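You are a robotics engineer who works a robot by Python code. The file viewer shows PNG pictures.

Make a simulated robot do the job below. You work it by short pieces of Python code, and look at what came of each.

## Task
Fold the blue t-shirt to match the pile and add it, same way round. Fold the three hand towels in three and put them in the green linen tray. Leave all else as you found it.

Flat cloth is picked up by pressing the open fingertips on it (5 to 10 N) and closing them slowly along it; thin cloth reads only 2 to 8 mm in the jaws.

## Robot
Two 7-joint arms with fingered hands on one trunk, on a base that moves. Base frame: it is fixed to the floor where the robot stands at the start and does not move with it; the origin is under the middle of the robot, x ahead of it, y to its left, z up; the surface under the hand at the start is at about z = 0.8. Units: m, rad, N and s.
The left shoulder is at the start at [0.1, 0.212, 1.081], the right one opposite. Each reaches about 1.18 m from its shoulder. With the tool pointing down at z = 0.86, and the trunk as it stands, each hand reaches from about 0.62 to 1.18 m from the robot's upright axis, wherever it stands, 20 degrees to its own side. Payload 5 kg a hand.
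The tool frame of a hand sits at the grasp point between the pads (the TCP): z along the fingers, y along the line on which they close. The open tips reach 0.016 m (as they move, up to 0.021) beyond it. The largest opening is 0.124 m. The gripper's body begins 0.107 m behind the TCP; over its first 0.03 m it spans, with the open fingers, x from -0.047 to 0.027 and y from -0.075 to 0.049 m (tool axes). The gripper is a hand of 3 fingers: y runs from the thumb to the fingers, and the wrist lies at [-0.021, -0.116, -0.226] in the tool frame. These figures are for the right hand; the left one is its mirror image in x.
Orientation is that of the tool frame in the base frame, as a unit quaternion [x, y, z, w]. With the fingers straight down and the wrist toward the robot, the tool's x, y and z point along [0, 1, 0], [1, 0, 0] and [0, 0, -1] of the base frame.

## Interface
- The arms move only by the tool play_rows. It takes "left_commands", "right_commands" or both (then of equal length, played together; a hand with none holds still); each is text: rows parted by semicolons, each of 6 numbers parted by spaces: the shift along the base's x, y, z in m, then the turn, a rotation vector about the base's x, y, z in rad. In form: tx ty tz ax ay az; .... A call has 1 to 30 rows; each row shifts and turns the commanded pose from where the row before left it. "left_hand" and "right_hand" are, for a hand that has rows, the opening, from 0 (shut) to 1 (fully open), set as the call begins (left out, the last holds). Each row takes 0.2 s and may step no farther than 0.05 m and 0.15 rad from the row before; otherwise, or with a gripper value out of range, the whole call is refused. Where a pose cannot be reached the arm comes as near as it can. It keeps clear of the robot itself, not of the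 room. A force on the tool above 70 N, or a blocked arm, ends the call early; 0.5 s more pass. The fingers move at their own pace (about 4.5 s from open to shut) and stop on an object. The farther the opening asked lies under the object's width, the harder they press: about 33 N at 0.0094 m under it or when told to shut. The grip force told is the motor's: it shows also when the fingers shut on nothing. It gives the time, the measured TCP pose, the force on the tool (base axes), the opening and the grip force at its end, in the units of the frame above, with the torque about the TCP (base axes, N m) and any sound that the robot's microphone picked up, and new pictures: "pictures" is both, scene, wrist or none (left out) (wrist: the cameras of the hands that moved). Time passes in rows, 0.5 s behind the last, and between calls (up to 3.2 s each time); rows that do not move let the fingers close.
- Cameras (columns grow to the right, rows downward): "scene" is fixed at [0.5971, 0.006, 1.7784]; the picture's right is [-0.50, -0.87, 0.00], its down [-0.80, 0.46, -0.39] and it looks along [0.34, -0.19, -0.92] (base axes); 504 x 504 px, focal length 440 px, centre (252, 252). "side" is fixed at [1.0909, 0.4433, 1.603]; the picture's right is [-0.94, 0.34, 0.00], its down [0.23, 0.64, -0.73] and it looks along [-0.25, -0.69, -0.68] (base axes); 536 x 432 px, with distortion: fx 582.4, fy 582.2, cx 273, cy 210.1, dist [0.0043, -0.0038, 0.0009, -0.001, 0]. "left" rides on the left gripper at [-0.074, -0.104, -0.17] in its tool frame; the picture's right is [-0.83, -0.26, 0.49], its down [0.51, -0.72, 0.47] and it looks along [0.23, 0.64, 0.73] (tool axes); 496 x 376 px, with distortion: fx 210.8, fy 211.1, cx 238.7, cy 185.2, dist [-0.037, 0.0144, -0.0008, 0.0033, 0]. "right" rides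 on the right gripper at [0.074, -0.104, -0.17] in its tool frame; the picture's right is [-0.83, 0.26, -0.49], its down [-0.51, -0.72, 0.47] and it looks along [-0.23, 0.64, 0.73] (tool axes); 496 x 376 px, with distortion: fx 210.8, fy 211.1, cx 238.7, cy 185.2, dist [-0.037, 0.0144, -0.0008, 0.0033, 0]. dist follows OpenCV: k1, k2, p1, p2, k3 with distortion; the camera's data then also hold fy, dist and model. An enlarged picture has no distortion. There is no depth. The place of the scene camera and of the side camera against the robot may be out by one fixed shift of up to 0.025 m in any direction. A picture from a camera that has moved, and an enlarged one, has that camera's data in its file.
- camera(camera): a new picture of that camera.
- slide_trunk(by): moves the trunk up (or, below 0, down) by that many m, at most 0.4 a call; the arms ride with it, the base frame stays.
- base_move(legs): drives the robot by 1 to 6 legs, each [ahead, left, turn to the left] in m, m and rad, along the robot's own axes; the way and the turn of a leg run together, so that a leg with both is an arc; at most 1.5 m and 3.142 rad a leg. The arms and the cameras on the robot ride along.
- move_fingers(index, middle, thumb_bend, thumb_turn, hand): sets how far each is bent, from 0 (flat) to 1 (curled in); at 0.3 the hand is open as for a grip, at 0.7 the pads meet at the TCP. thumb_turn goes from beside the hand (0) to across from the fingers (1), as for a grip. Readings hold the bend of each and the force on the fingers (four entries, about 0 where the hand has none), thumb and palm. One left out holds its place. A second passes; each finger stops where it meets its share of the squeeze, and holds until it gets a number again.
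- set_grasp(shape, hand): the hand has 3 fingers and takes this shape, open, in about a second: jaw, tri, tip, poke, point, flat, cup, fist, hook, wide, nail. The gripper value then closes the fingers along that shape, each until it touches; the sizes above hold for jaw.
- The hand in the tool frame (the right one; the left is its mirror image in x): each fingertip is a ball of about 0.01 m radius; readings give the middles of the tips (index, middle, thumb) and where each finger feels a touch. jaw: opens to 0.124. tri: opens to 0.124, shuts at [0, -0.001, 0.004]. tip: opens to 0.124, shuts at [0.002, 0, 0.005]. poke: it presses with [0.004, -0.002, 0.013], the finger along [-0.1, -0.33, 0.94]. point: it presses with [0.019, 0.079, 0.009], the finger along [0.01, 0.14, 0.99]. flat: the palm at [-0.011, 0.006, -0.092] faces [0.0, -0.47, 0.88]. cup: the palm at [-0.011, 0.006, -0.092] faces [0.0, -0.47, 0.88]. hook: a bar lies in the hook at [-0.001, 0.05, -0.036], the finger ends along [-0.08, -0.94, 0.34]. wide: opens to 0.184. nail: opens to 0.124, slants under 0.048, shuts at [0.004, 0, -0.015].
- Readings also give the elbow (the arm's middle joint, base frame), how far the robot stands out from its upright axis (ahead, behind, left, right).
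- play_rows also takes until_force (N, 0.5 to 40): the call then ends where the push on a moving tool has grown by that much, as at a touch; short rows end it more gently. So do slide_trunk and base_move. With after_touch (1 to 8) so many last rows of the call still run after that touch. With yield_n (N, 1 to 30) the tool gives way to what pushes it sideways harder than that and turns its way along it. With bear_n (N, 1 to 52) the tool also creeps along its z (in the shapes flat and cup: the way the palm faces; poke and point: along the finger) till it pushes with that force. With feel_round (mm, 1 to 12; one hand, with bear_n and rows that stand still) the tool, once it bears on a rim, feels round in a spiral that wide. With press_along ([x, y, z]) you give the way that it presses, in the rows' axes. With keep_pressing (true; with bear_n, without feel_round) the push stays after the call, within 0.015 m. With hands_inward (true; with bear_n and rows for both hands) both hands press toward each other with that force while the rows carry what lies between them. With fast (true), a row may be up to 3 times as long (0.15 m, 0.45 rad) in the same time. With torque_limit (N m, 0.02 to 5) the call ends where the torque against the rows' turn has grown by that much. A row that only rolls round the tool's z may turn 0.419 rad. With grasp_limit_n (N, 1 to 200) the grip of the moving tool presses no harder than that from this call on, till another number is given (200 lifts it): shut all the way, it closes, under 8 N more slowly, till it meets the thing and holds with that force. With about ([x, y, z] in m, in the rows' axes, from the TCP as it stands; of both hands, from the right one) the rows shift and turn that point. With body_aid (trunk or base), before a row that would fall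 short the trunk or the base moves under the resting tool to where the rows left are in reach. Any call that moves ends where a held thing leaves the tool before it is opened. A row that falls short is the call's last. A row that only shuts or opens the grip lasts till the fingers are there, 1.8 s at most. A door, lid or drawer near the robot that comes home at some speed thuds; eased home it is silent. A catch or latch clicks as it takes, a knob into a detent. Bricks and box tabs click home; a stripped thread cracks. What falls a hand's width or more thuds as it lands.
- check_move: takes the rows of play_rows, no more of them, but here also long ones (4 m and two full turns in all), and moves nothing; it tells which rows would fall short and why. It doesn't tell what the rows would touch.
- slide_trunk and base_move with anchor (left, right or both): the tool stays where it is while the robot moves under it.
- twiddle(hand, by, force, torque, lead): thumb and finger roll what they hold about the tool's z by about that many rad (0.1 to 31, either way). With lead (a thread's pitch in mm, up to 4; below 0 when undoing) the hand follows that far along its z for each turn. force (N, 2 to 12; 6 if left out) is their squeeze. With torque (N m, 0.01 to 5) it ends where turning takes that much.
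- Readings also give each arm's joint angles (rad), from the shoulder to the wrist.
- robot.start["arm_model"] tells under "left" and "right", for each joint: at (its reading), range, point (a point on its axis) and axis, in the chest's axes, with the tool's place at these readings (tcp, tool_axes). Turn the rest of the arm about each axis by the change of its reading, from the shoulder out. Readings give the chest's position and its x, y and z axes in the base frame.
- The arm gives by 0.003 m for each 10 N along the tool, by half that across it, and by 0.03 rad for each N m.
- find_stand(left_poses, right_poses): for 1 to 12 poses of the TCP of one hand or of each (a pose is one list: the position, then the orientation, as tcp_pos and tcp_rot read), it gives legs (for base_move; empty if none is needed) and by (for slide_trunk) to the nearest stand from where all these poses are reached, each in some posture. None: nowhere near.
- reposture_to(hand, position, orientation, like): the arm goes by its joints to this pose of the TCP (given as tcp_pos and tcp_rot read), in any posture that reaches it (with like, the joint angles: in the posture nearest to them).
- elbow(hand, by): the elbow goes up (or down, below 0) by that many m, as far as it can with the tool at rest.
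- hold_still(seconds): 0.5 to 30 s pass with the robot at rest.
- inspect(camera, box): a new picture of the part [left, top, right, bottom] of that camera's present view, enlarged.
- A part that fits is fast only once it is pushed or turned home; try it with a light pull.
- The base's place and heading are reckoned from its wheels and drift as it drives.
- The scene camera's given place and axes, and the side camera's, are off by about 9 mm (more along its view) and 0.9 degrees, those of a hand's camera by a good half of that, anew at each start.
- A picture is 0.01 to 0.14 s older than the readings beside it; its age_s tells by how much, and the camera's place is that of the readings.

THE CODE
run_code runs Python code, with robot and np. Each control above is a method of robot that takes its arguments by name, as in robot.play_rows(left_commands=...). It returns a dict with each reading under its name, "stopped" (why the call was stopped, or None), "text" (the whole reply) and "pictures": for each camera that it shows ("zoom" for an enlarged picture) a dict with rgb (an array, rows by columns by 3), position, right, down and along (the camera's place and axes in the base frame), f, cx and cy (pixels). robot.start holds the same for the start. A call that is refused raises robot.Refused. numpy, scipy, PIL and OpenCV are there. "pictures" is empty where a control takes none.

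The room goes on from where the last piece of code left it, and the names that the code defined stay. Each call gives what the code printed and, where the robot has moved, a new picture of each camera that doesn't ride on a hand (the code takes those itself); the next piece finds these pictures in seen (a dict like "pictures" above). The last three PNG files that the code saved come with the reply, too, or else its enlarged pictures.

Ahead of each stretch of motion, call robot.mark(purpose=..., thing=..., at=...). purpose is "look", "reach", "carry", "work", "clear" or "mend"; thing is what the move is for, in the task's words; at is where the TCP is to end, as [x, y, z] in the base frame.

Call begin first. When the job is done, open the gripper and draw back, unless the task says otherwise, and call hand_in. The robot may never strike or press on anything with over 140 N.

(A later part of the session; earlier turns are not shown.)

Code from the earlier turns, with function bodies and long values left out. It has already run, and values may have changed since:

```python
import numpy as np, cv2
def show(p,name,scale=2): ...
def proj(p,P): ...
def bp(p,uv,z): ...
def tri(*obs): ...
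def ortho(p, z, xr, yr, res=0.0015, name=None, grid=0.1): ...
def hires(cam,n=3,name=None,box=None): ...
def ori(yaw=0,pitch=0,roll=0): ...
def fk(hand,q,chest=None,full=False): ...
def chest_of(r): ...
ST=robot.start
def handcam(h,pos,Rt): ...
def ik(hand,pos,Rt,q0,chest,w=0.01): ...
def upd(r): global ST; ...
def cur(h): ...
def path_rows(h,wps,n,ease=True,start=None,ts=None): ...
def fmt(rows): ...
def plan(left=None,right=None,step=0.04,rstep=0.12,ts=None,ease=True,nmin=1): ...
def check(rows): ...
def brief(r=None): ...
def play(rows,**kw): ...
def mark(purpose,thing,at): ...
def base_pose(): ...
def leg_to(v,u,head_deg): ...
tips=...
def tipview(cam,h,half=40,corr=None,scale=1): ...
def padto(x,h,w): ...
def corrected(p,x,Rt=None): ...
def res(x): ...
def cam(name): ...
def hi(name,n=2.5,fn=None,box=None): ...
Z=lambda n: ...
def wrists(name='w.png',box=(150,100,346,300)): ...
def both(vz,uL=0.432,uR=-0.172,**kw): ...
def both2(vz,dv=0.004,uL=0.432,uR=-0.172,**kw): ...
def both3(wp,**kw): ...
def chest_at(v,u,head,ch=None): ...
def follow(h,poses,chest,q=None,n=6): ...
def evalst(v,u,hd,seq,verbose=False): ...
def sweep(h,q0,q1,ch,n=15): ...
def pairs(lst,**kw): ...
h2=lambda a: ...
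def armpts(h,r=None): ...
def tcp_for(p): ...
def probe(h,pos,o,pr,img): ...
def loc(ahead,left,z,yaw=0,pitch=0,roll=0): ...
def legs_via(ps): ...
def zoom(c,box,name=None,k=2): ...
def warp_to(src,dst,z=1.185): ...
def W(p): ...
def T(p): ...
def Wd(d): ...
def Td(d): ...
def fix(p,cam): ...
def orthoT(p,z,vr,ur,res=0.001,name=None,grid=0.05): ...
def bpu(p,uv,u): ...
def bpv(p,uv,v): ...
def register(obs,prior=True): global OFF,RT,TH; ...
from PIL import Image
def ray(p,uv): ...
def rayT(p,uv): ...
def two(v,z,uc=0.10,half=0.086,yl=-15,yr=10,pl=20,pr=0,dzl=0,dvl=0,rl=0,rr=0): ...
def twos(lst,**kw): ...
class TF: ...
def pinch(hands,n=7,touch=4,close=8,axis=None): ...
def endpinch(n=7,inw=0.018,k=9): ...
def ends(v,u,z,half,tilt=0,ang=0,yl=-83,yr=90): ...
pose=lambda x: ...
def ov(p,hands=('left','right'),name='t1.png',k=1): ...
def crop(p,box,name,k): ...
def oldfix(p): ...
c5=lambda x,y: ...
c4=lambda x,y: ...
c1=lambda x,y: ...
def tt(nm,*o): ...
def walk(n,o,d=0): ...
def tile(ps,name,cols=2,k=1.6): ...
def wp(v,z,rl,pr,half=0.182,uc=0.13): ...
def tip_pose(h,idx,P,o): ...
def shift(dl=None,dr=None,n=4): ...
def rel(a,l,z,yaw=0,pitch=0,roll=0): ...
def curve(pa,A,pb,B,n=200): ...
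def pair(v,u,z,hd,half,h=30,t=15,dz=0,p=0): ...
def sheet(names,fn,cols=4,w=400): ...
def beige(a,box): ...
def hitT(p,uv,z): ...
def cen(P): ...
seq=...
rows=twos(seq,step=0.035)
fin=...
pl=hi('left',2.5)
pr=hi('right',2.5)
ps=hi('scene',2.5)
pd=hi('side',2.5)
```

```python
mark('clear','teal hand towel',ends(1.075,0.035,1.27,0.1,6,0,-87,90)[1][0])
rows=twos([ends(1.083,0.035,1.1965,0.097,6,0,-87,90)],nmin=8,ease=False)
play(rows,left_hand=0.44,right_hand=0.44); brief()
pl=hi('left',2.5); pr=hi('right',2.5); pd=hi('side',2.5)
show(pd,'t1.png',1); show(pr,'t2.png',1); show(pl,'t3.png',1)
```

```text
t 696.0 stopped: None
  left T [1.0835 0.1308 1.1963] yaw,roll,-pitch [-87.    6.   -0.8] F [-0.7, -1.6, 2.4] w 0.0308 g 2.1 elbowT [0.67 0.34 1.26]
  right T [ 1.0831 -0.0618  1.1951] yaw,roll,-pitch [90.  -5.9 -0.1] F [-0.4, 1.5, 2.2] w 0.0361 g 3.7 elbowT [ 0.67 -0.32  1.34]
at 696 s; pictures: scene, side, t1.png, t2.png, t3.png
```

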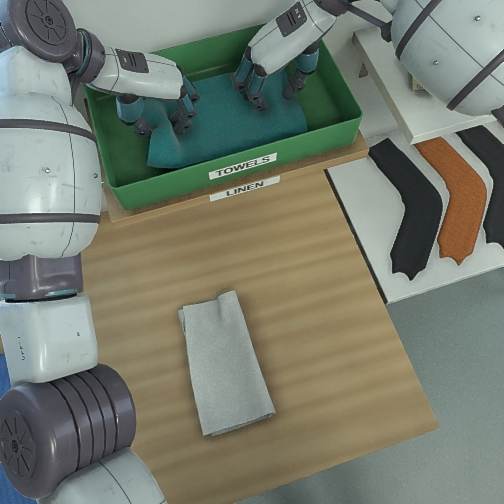

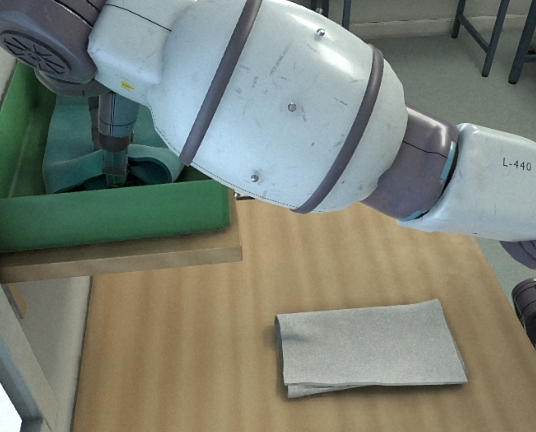

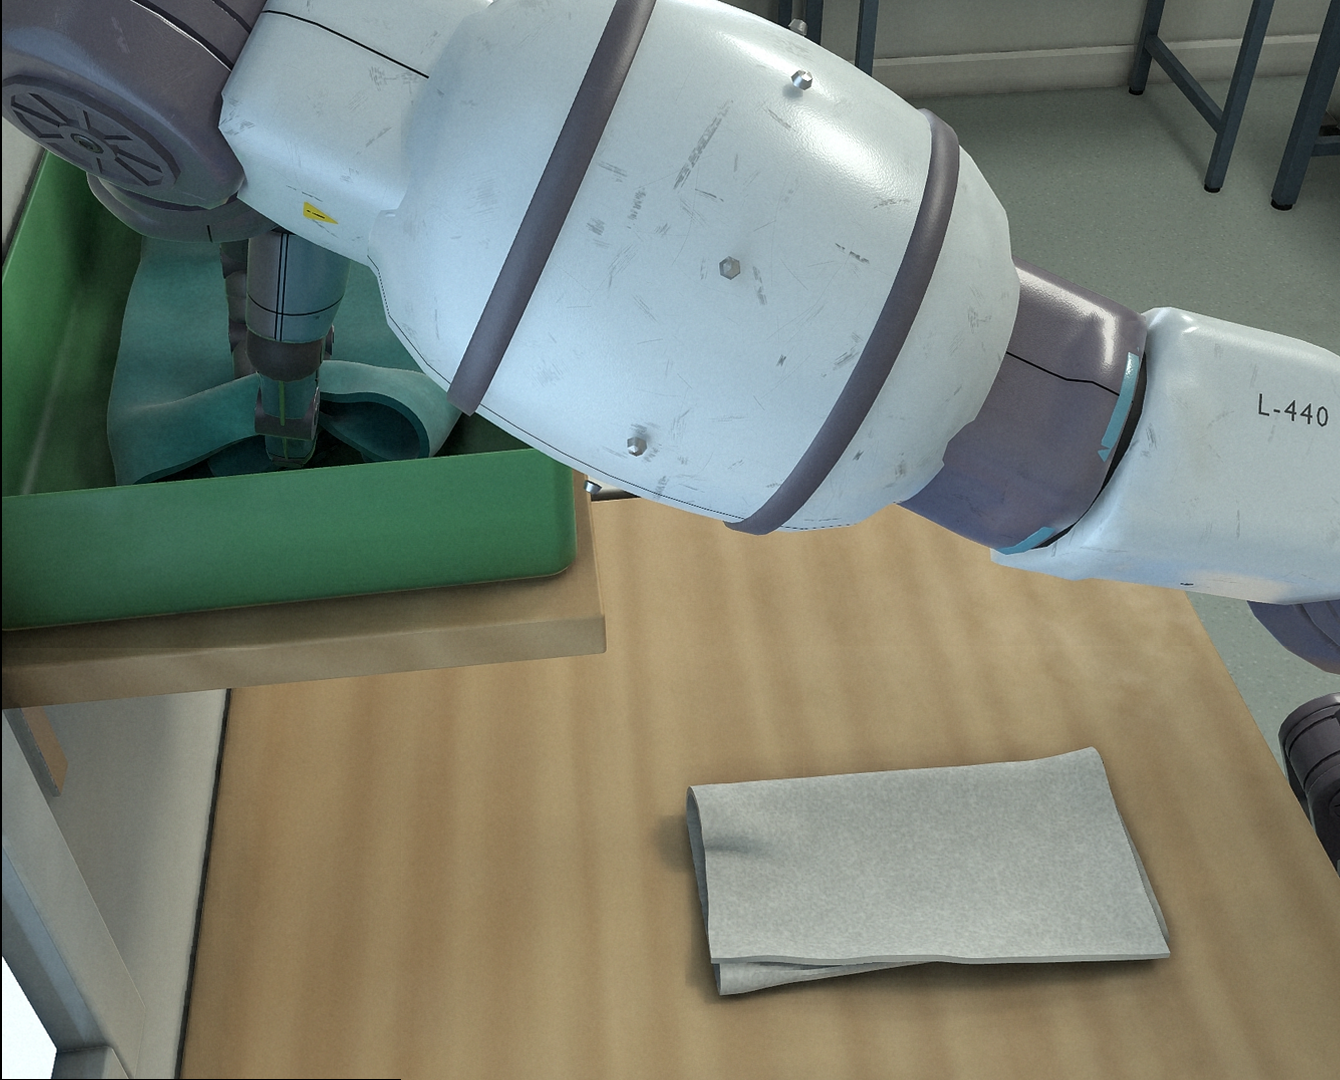

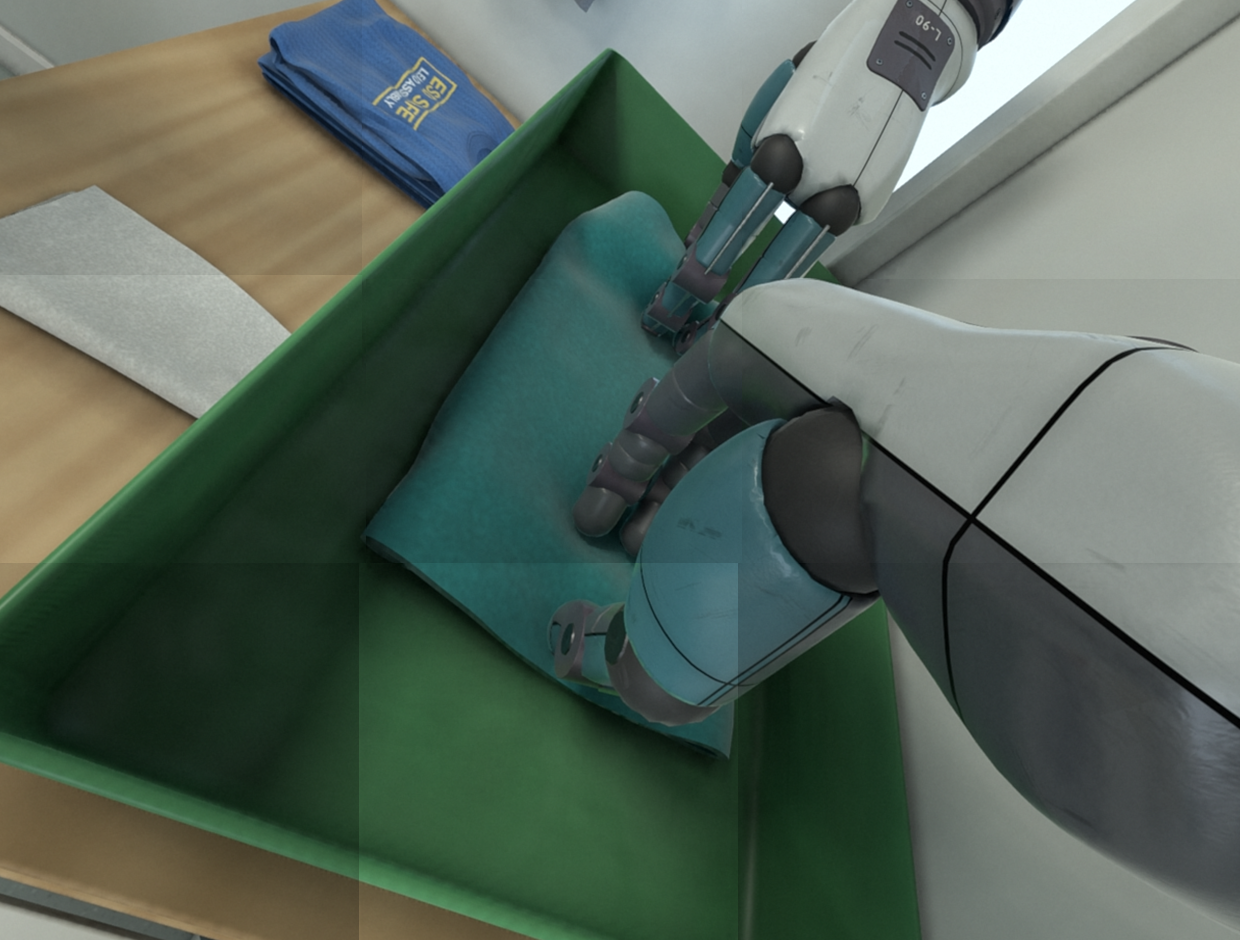

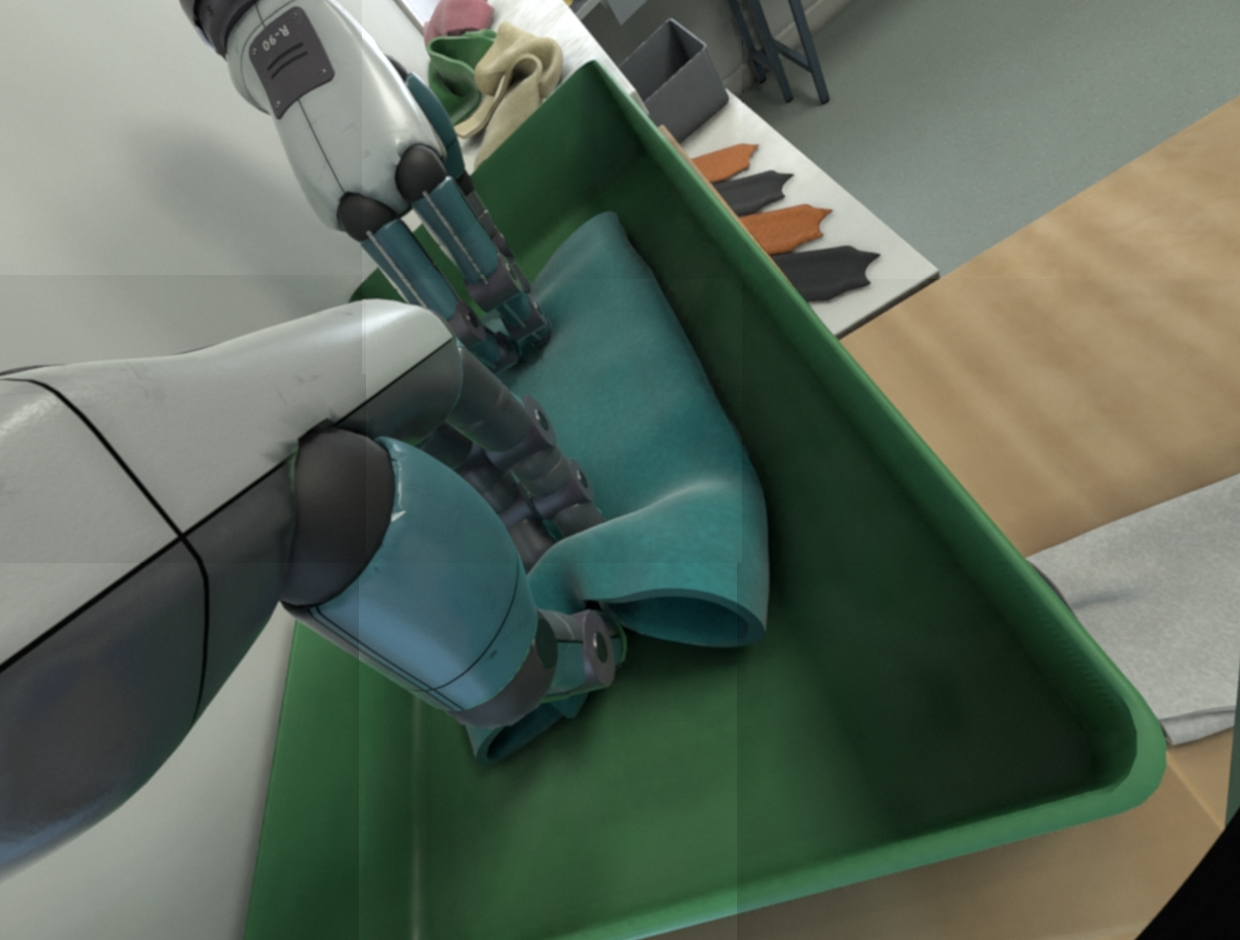

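```python
o=cur('left')[1]
rows=plan(left=[(W([1.083,0.136,1.2005]),o),(W([1.083,0.152,1.2015]),o)],step=0.005)
play(rows); brief()
print(T(tips('left')).round(4))
pl=hi('left',2.5); pr=hi('right',2.5); pd=hi('side',2.5)
show(pd,'t1.png',1); show(pr,'t2.png',1); show(pl,'t3.png',1)
```

```text
t 698.7 stopped: None
  left T [1.0832 0.1525 1.2005] yaw,roll,-pitch [-87.    6.   -0.5] F [-0.6, 0.0, 0.9] w 0.0281 g 1.0 elbowT [0.67 0.34 1.26]
  right T [ 1.0835 -0.0621  1.1948] yaw,roll,-pitch [90.1 -5.9 -0.1] F [-1.0, 1.1, 3.3] w 0.035 g 1.0 elbowT [ 0.67 -0.32  1.34]
[[1.0755 0.1272 1.194 ]
 [1.1004 0.1302 1.1974]
 [1.0829 0.1769 1.1971]]
at 699 s; pictures: scene, side, t1.png, t2.png, t3.png
```

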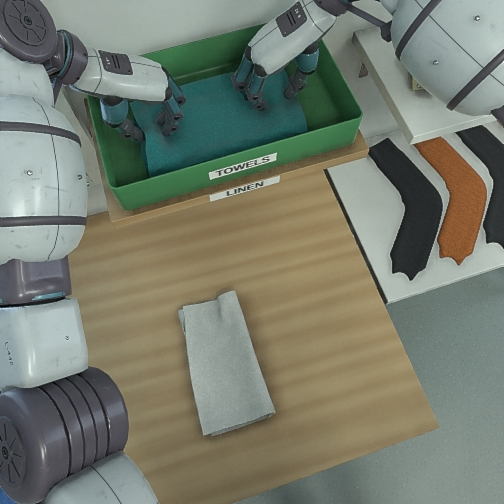

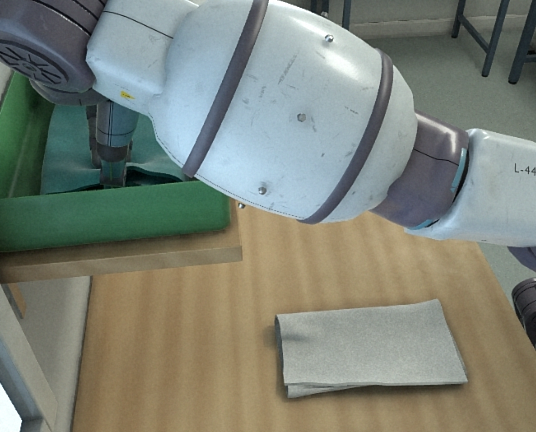

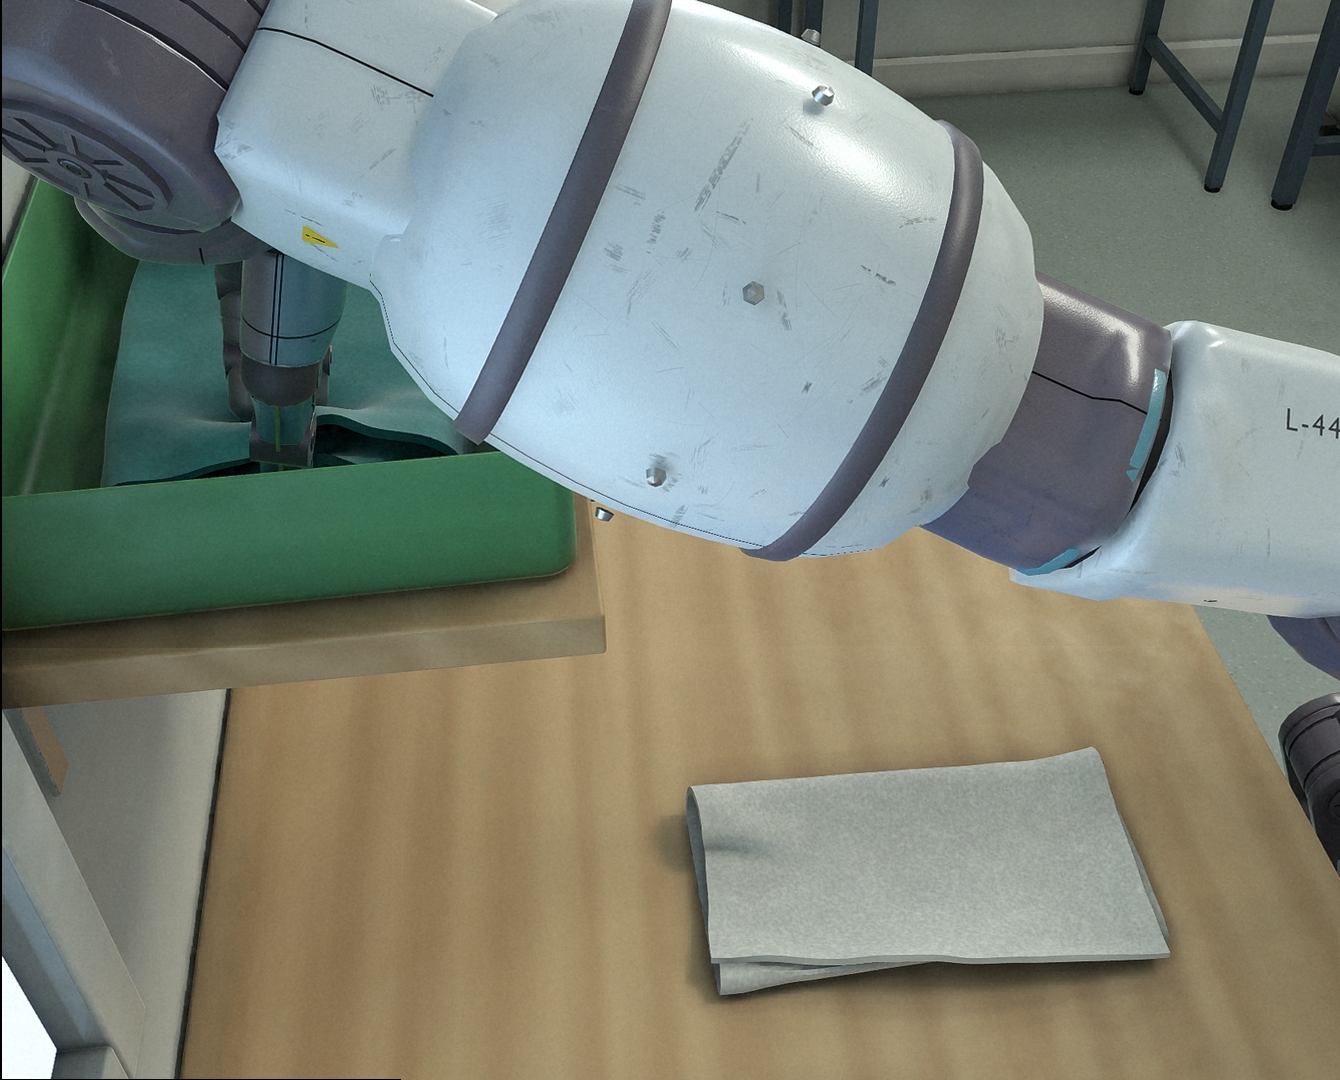

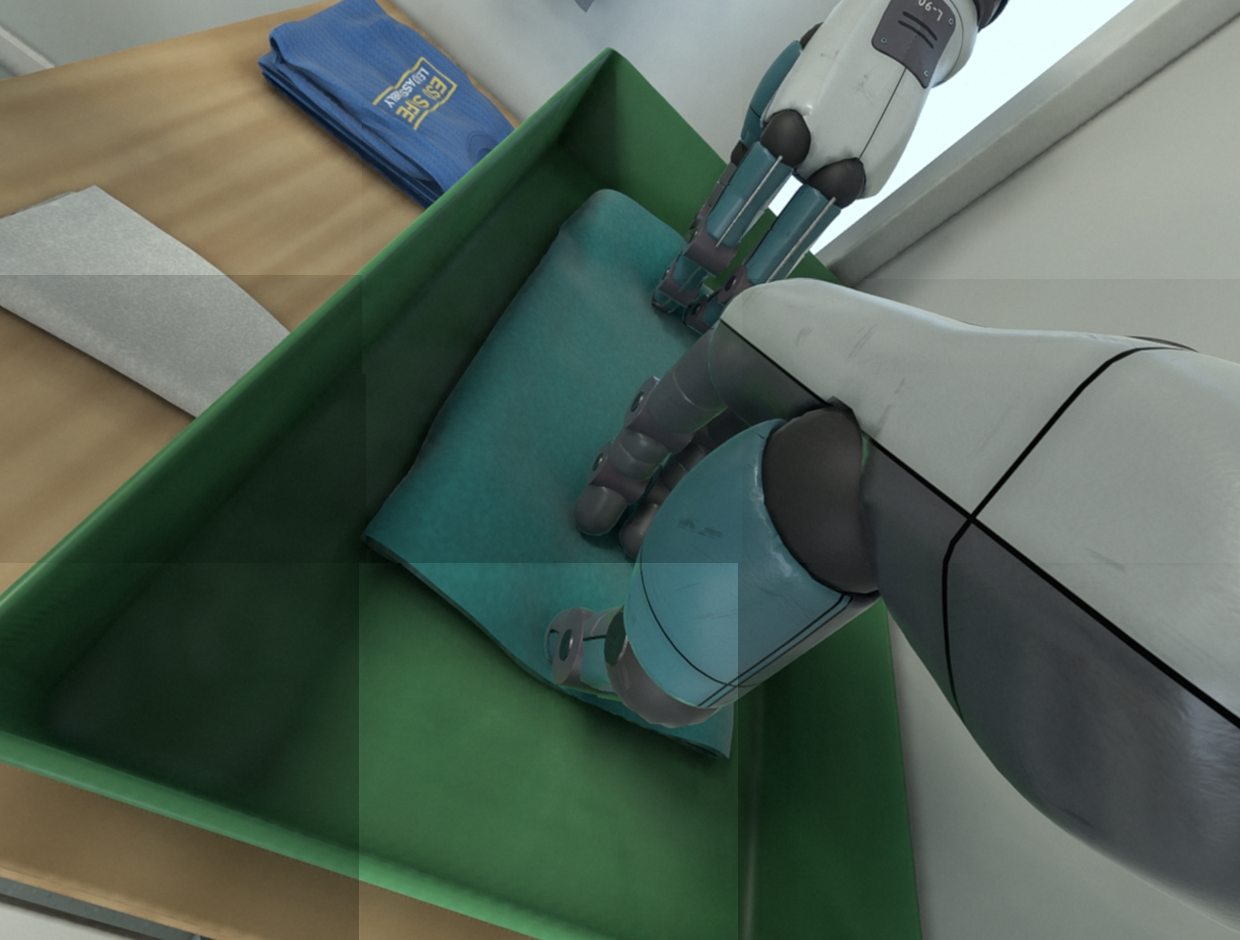

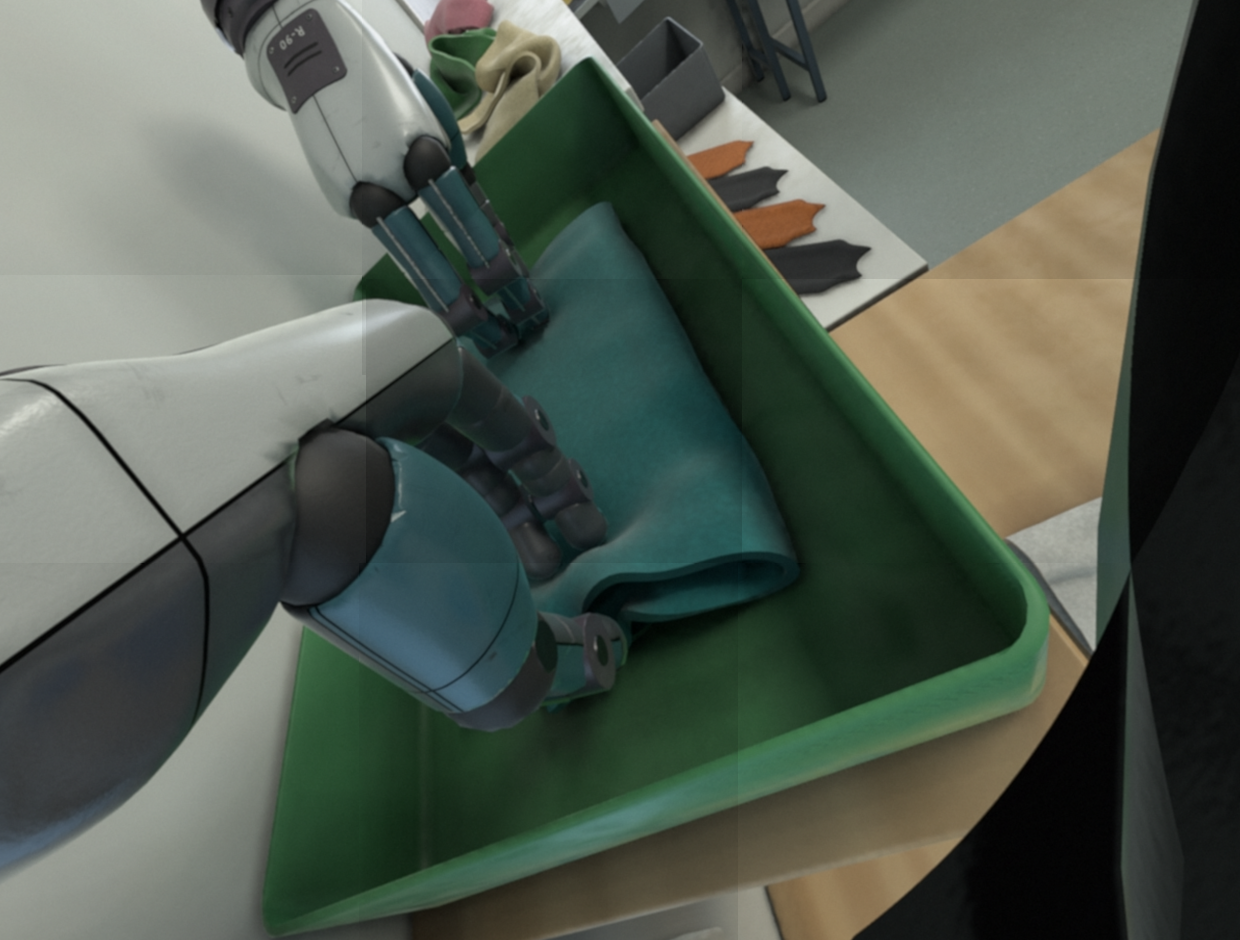

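```python
ol=cur('left')[1]; orr=cur('right')[1]
mark('clear','teal hand towel',W([0.86,-0.06,1.33]))
wl=[(W([1.083,0.157,1.208]),ol),(W([1.078,0.157,1.25]),ol),(W([1.02,0.17,1.31]),ol),(W([0.86,0.22,1.31]),ori(-90))]
wr=[(W([1.083,-0.062,1.205]),orr),(W([1.078,-0.062,1.25]),orr),(W([1.02,-0.062,1.31]),orr),(W([0.86,-0.06,1.31]),ori(75))]
rows=plan(left=wl,right=wr,step=0.03,ts=[0.12,0.3,0.6,1]) if False else plan(left=wl,right=wr,step=0.03)
print(len(rows['left']),check(rows))
print(np.cumsum(Td(rows['left'][:,:3]),0).round(3))
```

```text
15 every row is in reach
left fingertips at the last pose, as now bent (base frame): [[0.933, -0.042, 1.304], [0.958, -0.047, 1.304], [0.955, 0.003, 1.307]]
right fingertips at the last pose, as now bent (base frame): [[0.882, -0.265, 1.305], [0.903, -0.276, 1.305], [0.863, -0.314, 1.306]]
[[-0.     0.004  0.005]
 [-0.001  0.005  0.019]
 [-0.004  0.005  0.043]
 [-0.011  0.005  0.065]
 [-0.027  0.009  0.087]
 [-0.047  0.013  0.104]
 [-0.066  0.018  0.11 ]
 [-0.086  0.024  0.11 ]
 [-0.106  0.029  0.11 ]
 [-0.128  0.036  0.11 ]
 [-0.151  0.043  0.11 ]
 [-0.175  0.051  0.11 ]
 [-0.201  0.06   0.11 ]
 [-0.216  0.065  0.11 ]
 [-0.223  0.067  0.11 ]]
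at 699 s; pictures: scene, side
```

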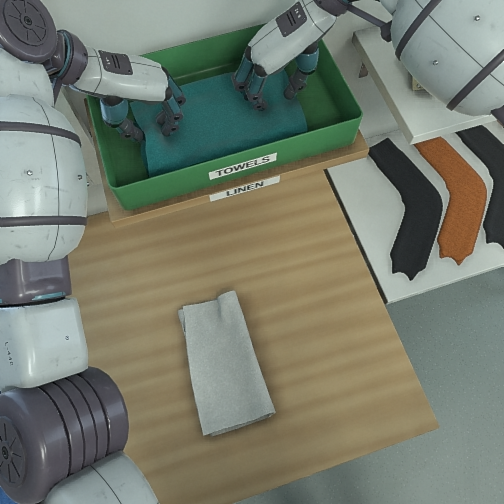

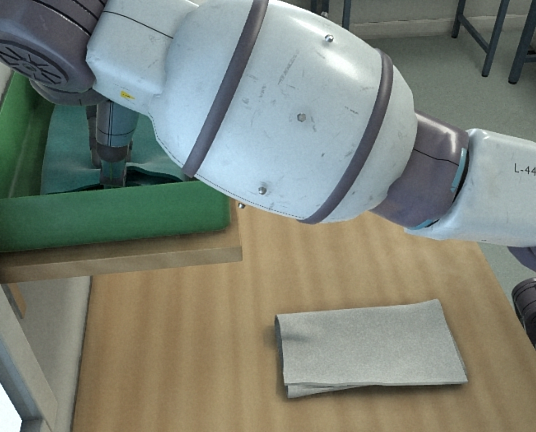

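```python
ps=hi('scene',2.5)
for uv in [(445,775),(457,767),(587,727),(688,1032),(510,1088),(527,1090)]: print(uv,hitT(ps,uv,0.81))
for uv in [(690,788),(722,993),(712,958),(1168,955),(1093,748)]: print('d',uv,hitT(pd,uv,0.81))
def P7(x): return [float(a) for a in np.r_[x[0],x[1].as_quat()]]
for yl,yr in[(-150,10),(-165,10),(-180,0),(-160,25)]:
    L=[(W([0.848,0.16,0.825]),ori(yl))]; R=[(W([0.66,0.16,0.825]),ori(yr))]
    r=robot.find_stand(left_poses=[P7(x) for x in L],right_poses=[P7(x) for x in R]); print(yl,yr,r['text'])
    a,b=ends(1.08,0.035,1.21,0.082,8,0,yl+90,yr+90)
    r=robot.find_stand(left_poses=[P7(x) for x in L+[a]],right_poses=[P7(x) for x in R+[b]]); print('  +tray',r['text'])
```

```text
(445, 775) [0.8914 0.2207 0.81  ]
(457, 767) [0.8951 0.2085 0.81  ]
(587, 727) [0.8937 0.0855 0.81  ]
(688, 1032) [0.6167 0.0858 0.81  ]
(510, 1088) [0.6221 0.2368 0.81  ]
(527, 1090) [0.6163 0.2241 0.81  ]
d (690, 788) [0.8871 0.0758 0.81  ]
d (722, 993) [0.8896 0.2244 0.81  ]
d (712, 958) [0.8919 0.2011 0.81  ]
d (1168, 955) [0.6219 0.2357 0.81  ]
d (1093, 748) [0.6124 0.0791 0.81  ]
-150 10 legs: []
by: -0.1
  +tray legs: [[0.15, 0.075, 0.0]]
by: 0.0
-165 10 legs: [[0.075, 0.0, 0.0]]
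by: 0.0
  +tray legs: [[0.15, 0.075, 0.0]]
by: 0.0
-180 0 legs: [[0.075, 0.0, 0.0]]
by: 0.0
  +tray legs: [[0.15, 0.075, 0.0]]
by: 0.0
-160 25 legs: []
by: -0.1
  +tray legs: [[0.15, 0.075, 0.0], [0.0, 0.0, 0.262]]
by: 0.0
at 699 s; pictures: scene, side, 2634_zoom.png, 2635_zoom.png, 2636_zoom.png
```

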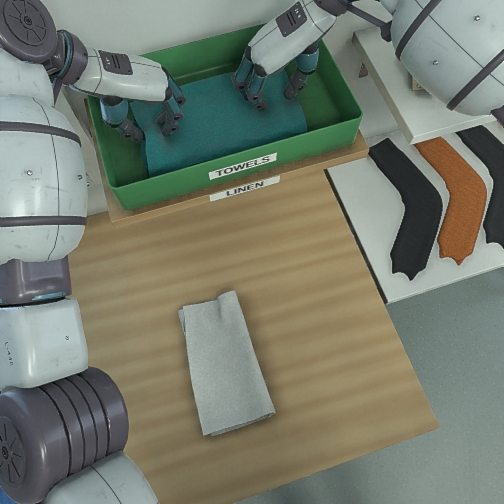

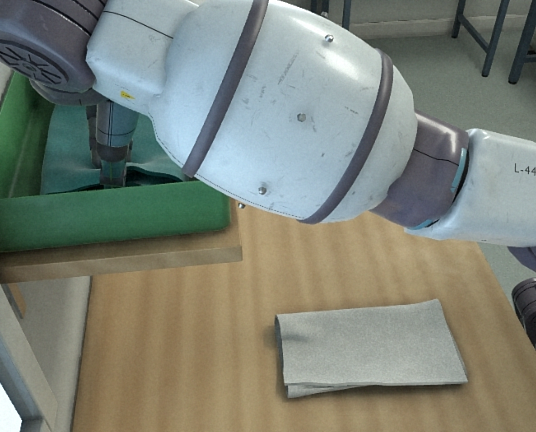

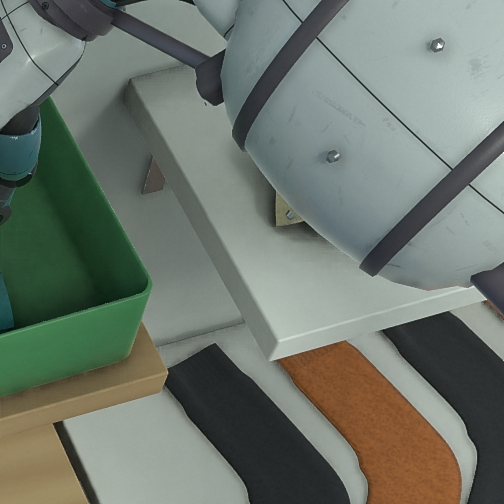

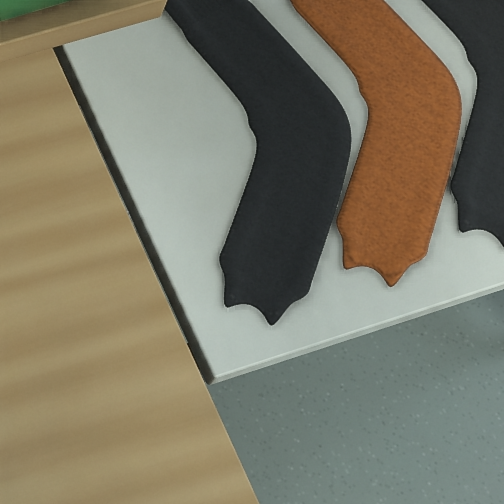

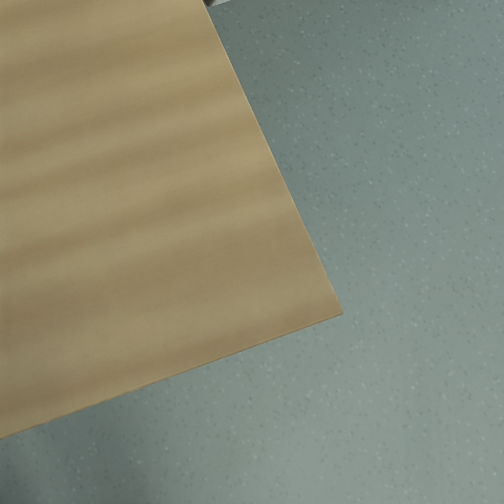

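```python
wl=[(W([1.083,0.157,1.208]),ol),(W([1.078,0.157,1.25]),ol),(W([1.02,0.17,1.305]),ol),(W([0.88,0.21,1.29]),ori(-95)),(W([0.78,0.23,1.17]),ori(-105))]
wr=[(W([1.083,-0.062,1.205]),orr),(W([1.078,-0.062,1.25]),orr),(W([1.02,-0.062,1.305]),orr),(W([0.88,-0.06,1.29]),ori(80)),(W([0.77,-0.04,1.17]),ori(60))]
rows=plan(left=wl,right=wr,step=0.035)
print(len(rows['left']),check(rows))
mark('clear','teal hand towel',W([0.77,-0.04,1.17]))
play(rows,left_hand=0.42,right_hand=0.42); brief()
ps=hi('scene',2.5); pd=hi('side',2.5)
show(ps,'t1.png',1); show(pd,'t2.png',1)
```

```text
17 every row is in reach
left fingertips at the last pose, as now bent (base frame): [[0.853, -0.007, 1.164], [0.876, -0.018, 1.164], [0.886, 0.031, 1.167]]
right fingertips at the last pose, as now bent (base frame): [[0.807, -0.225, 1.165], [0.824, -0.241, 1.165], [0.776, -0.267, 1.166]]
t 703.0 stopped: None
  left T [0.7803 0.2303 1.1689] yaw,roll,-pitch [-105.    -0.5    0.5] F [-0.3, 0.6, 0.7] w 0.0509 g 0.0 elbowT [0.51 0.56 1.19]
  right T [ 0.7705 -0.0401  1.1694] yaw,roll,-pitch [59.9 -0.5  0.4] F [-0.7, 0.2, 0.6] w 0.0521 g 0.1 elbowT [ 0.55 -0.55  1.37]
at 703 s; pictures: scene, side, t1.png, t2.png
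```

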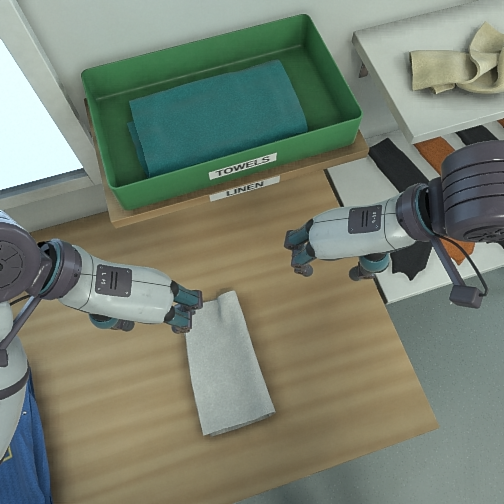

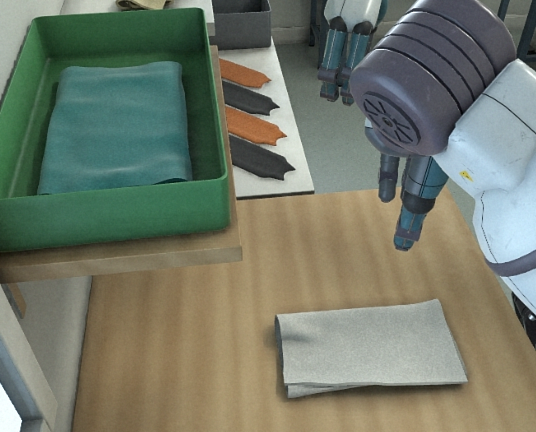

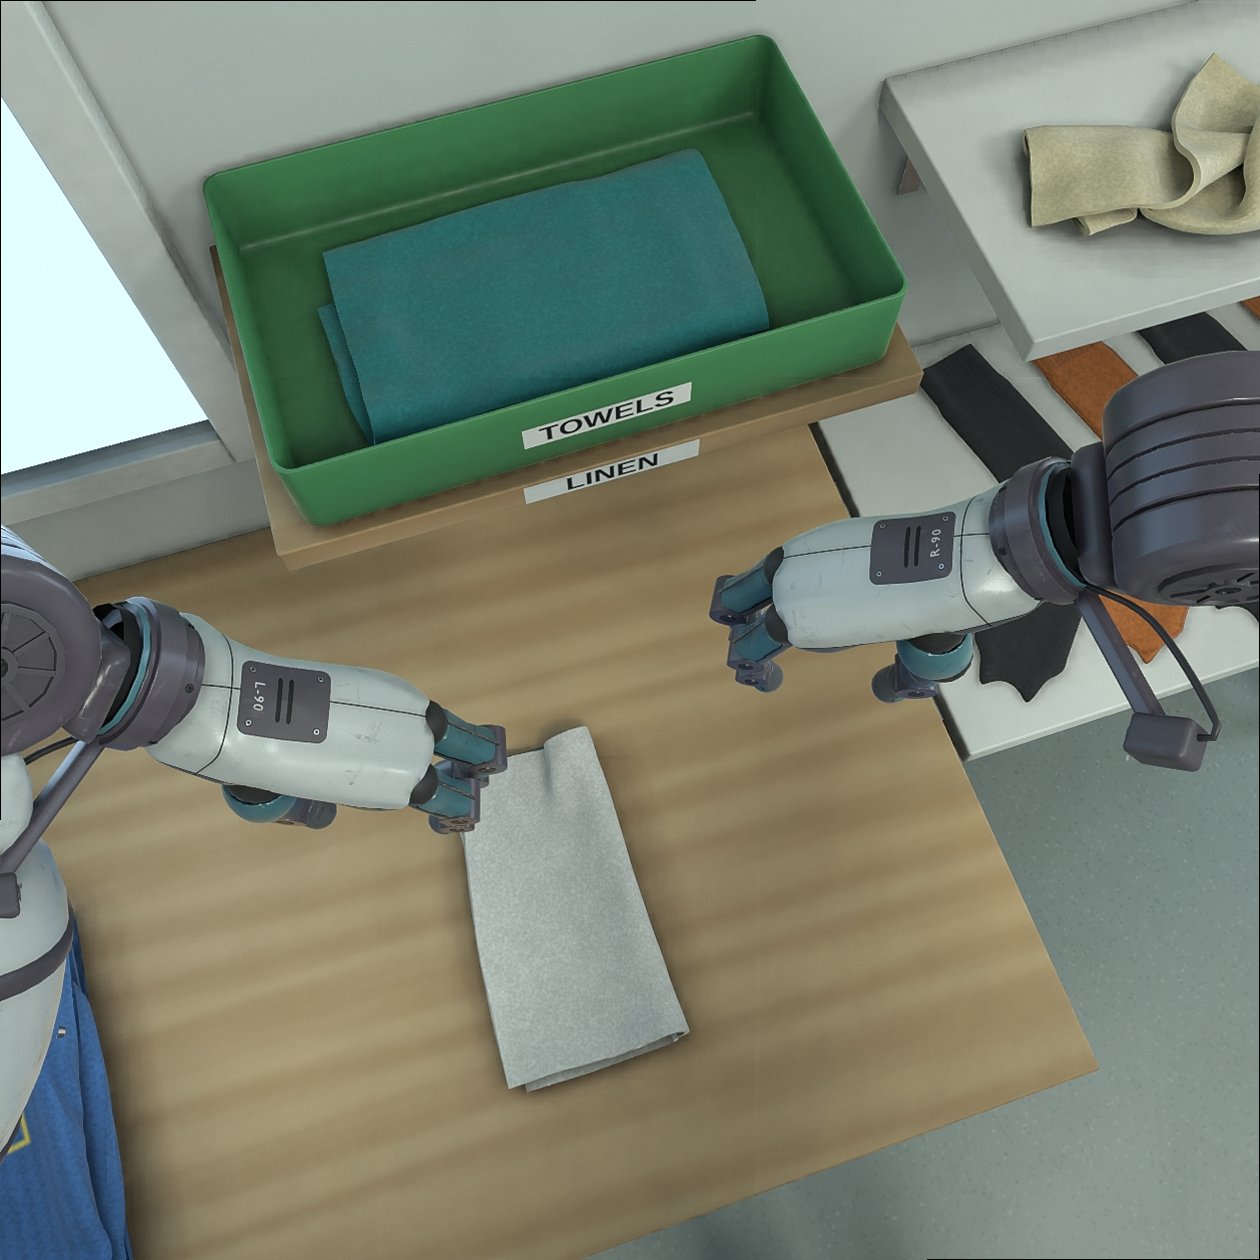

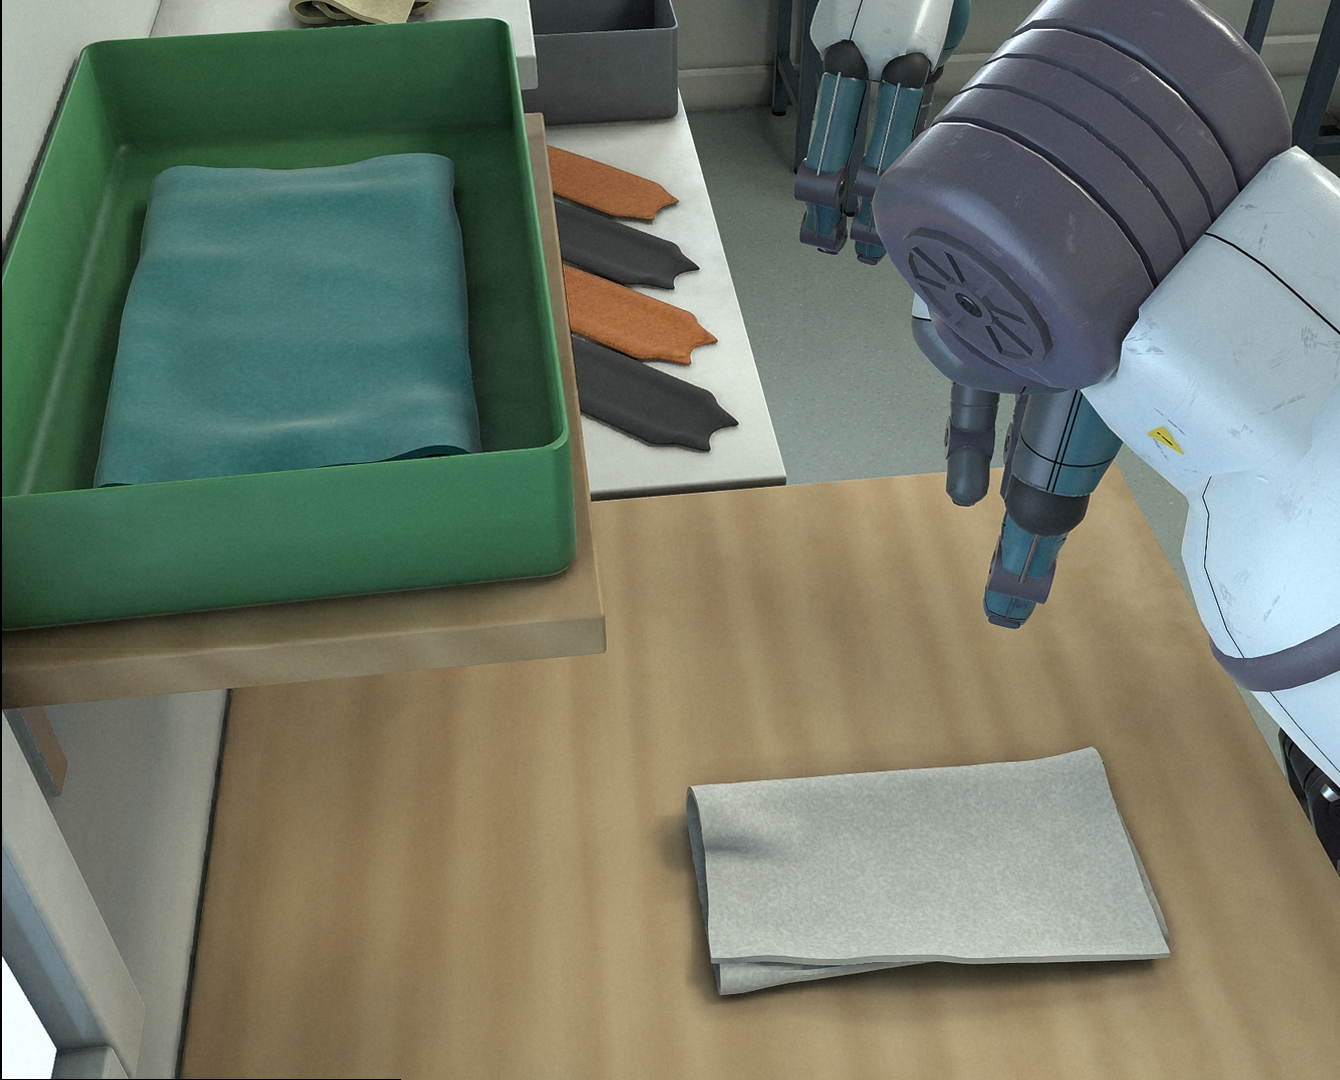

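```python
def wpair(v,u,z,half,ang,sl,sr,tilt=0):
    # ang=0: along u (tray way); ang=-90: left hand at the far end.  sl, sr: skew of each pinch
    return ends(v,u,z,half,tilt,ang,-90+sl,90+sr)
for sl,sr in[(0,0),(10,0),(15,10),(20,15),(30,10),(30,20)]:
    L,R=wpair(0.755,0.157,0.824,0.092,-90,sl,sr)
    wl=[(W([0.76,0.24,0.95]),ori(-130)),(W([0.79,0.19,0.85]),ori(-180+sl+10)),L]
    wr=[(W([0.69,0.05,0.98]),ori(35)),(W([0.665,0.13,0.86]),ori(sr+5)),R]
    print(sl,sr,check(plan(left=wl,right=wr,step=0.04)).split('\nleft fingertips')[0])
```

```text
0 0 every row is in reach
10 0 every row is in reach
15 10 every row is in reach
20 15 every row is in reach
30 10 every row is in reach
30 20 every row is in reach
at 703 s; pictures: scene, side
```

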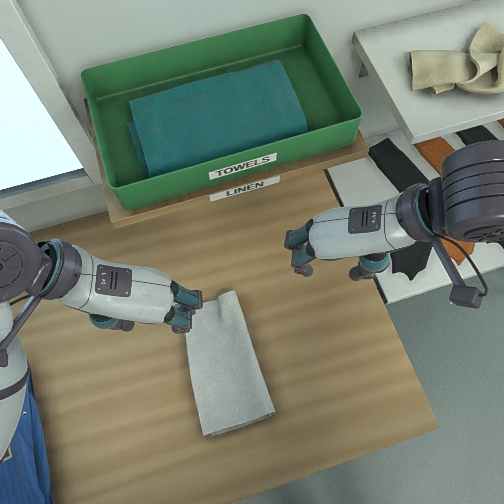

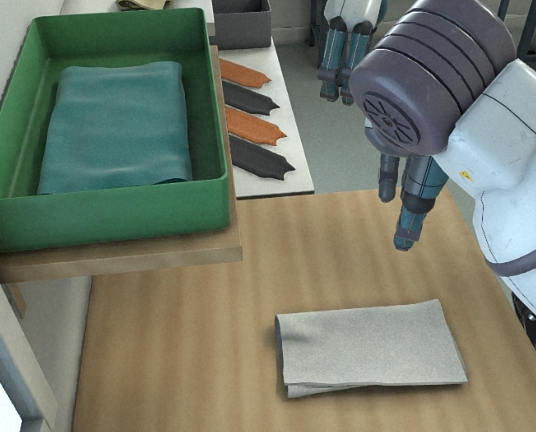

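```python
h='left'
p,Rm,pt=fk(h,np.array(ST[h+'_joint angles']),chest_of(ST),True)
print(np.array([T(x) for x in pt]).round(3)); print(ST['left_joint angles'])
am=robot.start['arm_model']['left']; print(am if not isinstance(am,dict) else {k:(v if k!='joints' else [(j['range']) for j in v]) for k,v in am.items()})
im=pd['rgb'].copy()
for i in(4,5,6):
    P=pt[i]; uv=proj(pd,P); d=(P-pd['position'])@pd['along']
    for r,c in((0.05,(255,0,0)),(0.07,(0,255,0))):
        cv2.circle(im,tuple(int(x) for x in uv),int(r*pd['f']/d),c,1)
Image.fromarray(im).save('t1.png')
pr=hi('right',2.5); im=pr['rgb'].copy()
for i in(4,5,6):
    P=pt[i]; uv=proj(pr,P); d=(P-pr['position'])@pr['along']
    for r,c in((0.05,(255,0,0)),(0.07,(0,255,0))):
        if np.isfinite(uv).all(): cv2.circle(im,tuple(int(x) for x in uv),int(r*pr['f']/d),c,1)
Image.fromarray(im).save('t2.png')
```

```text
[[0.211 0.116 1.283]
 [0.213 0.2   1.283]
 [0.294 0.313 1.251]
 [0.512 0.563 1.191]
 [0.632 0.507 1.253]
 [0.832 0.335 1.395]
 [0.823 0.303 1.351]]
[1.587, 0.929, -0.787, 1.754, 1.988, -1.73, -0.927]
{'at': [1.77919, 1.00182, -0.78383, 2.19946, 1.06273, -1.701, 0.94265], 'range': [[-1.15192, 2.96706], [-0.40143, 2.56563], [-2.56563, 2.56563], [0.03491, 2.51327], [-2.86234, 2.86234], [-2.00713, 2.00713], [-3.00197, 3.00197]], 'point': [[0.02, 0.1279, 0.0], [0.02, 0.2117, 0.0], [0.0957, 0.3326, 0.016], [0.2878, 0.6011, 0.0826], [0.3183, 0.504, 0.1871], [0.3309, 0.2629, 0.3656], [0.3835, 0.2626, 0.3494]], 'axis': [[0.0, -1.0, 0.0], [-0.2069, 0.0, 0.9784], [-0.5272, -0.8424, -0.1115], [0.7297, -0.3816, -0.5673], [-0.0421, 0.8031, -0.5944], [-0.2412, -0.5855, -0.774], [-0.9559, 0.0056, 0.2937]], 'slides': [False, False, False, False, False, False, False], 'tcp': [0.5569, 0.2402, 0.2508], 'tool_axes': [[0.0061,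 1.0, 0.0009], [0.8098, -0.0055, 0.5866], [0.5866, -0.0028, -0.8099]]}
at 703 s; pictures: t1.png, t2.png
```

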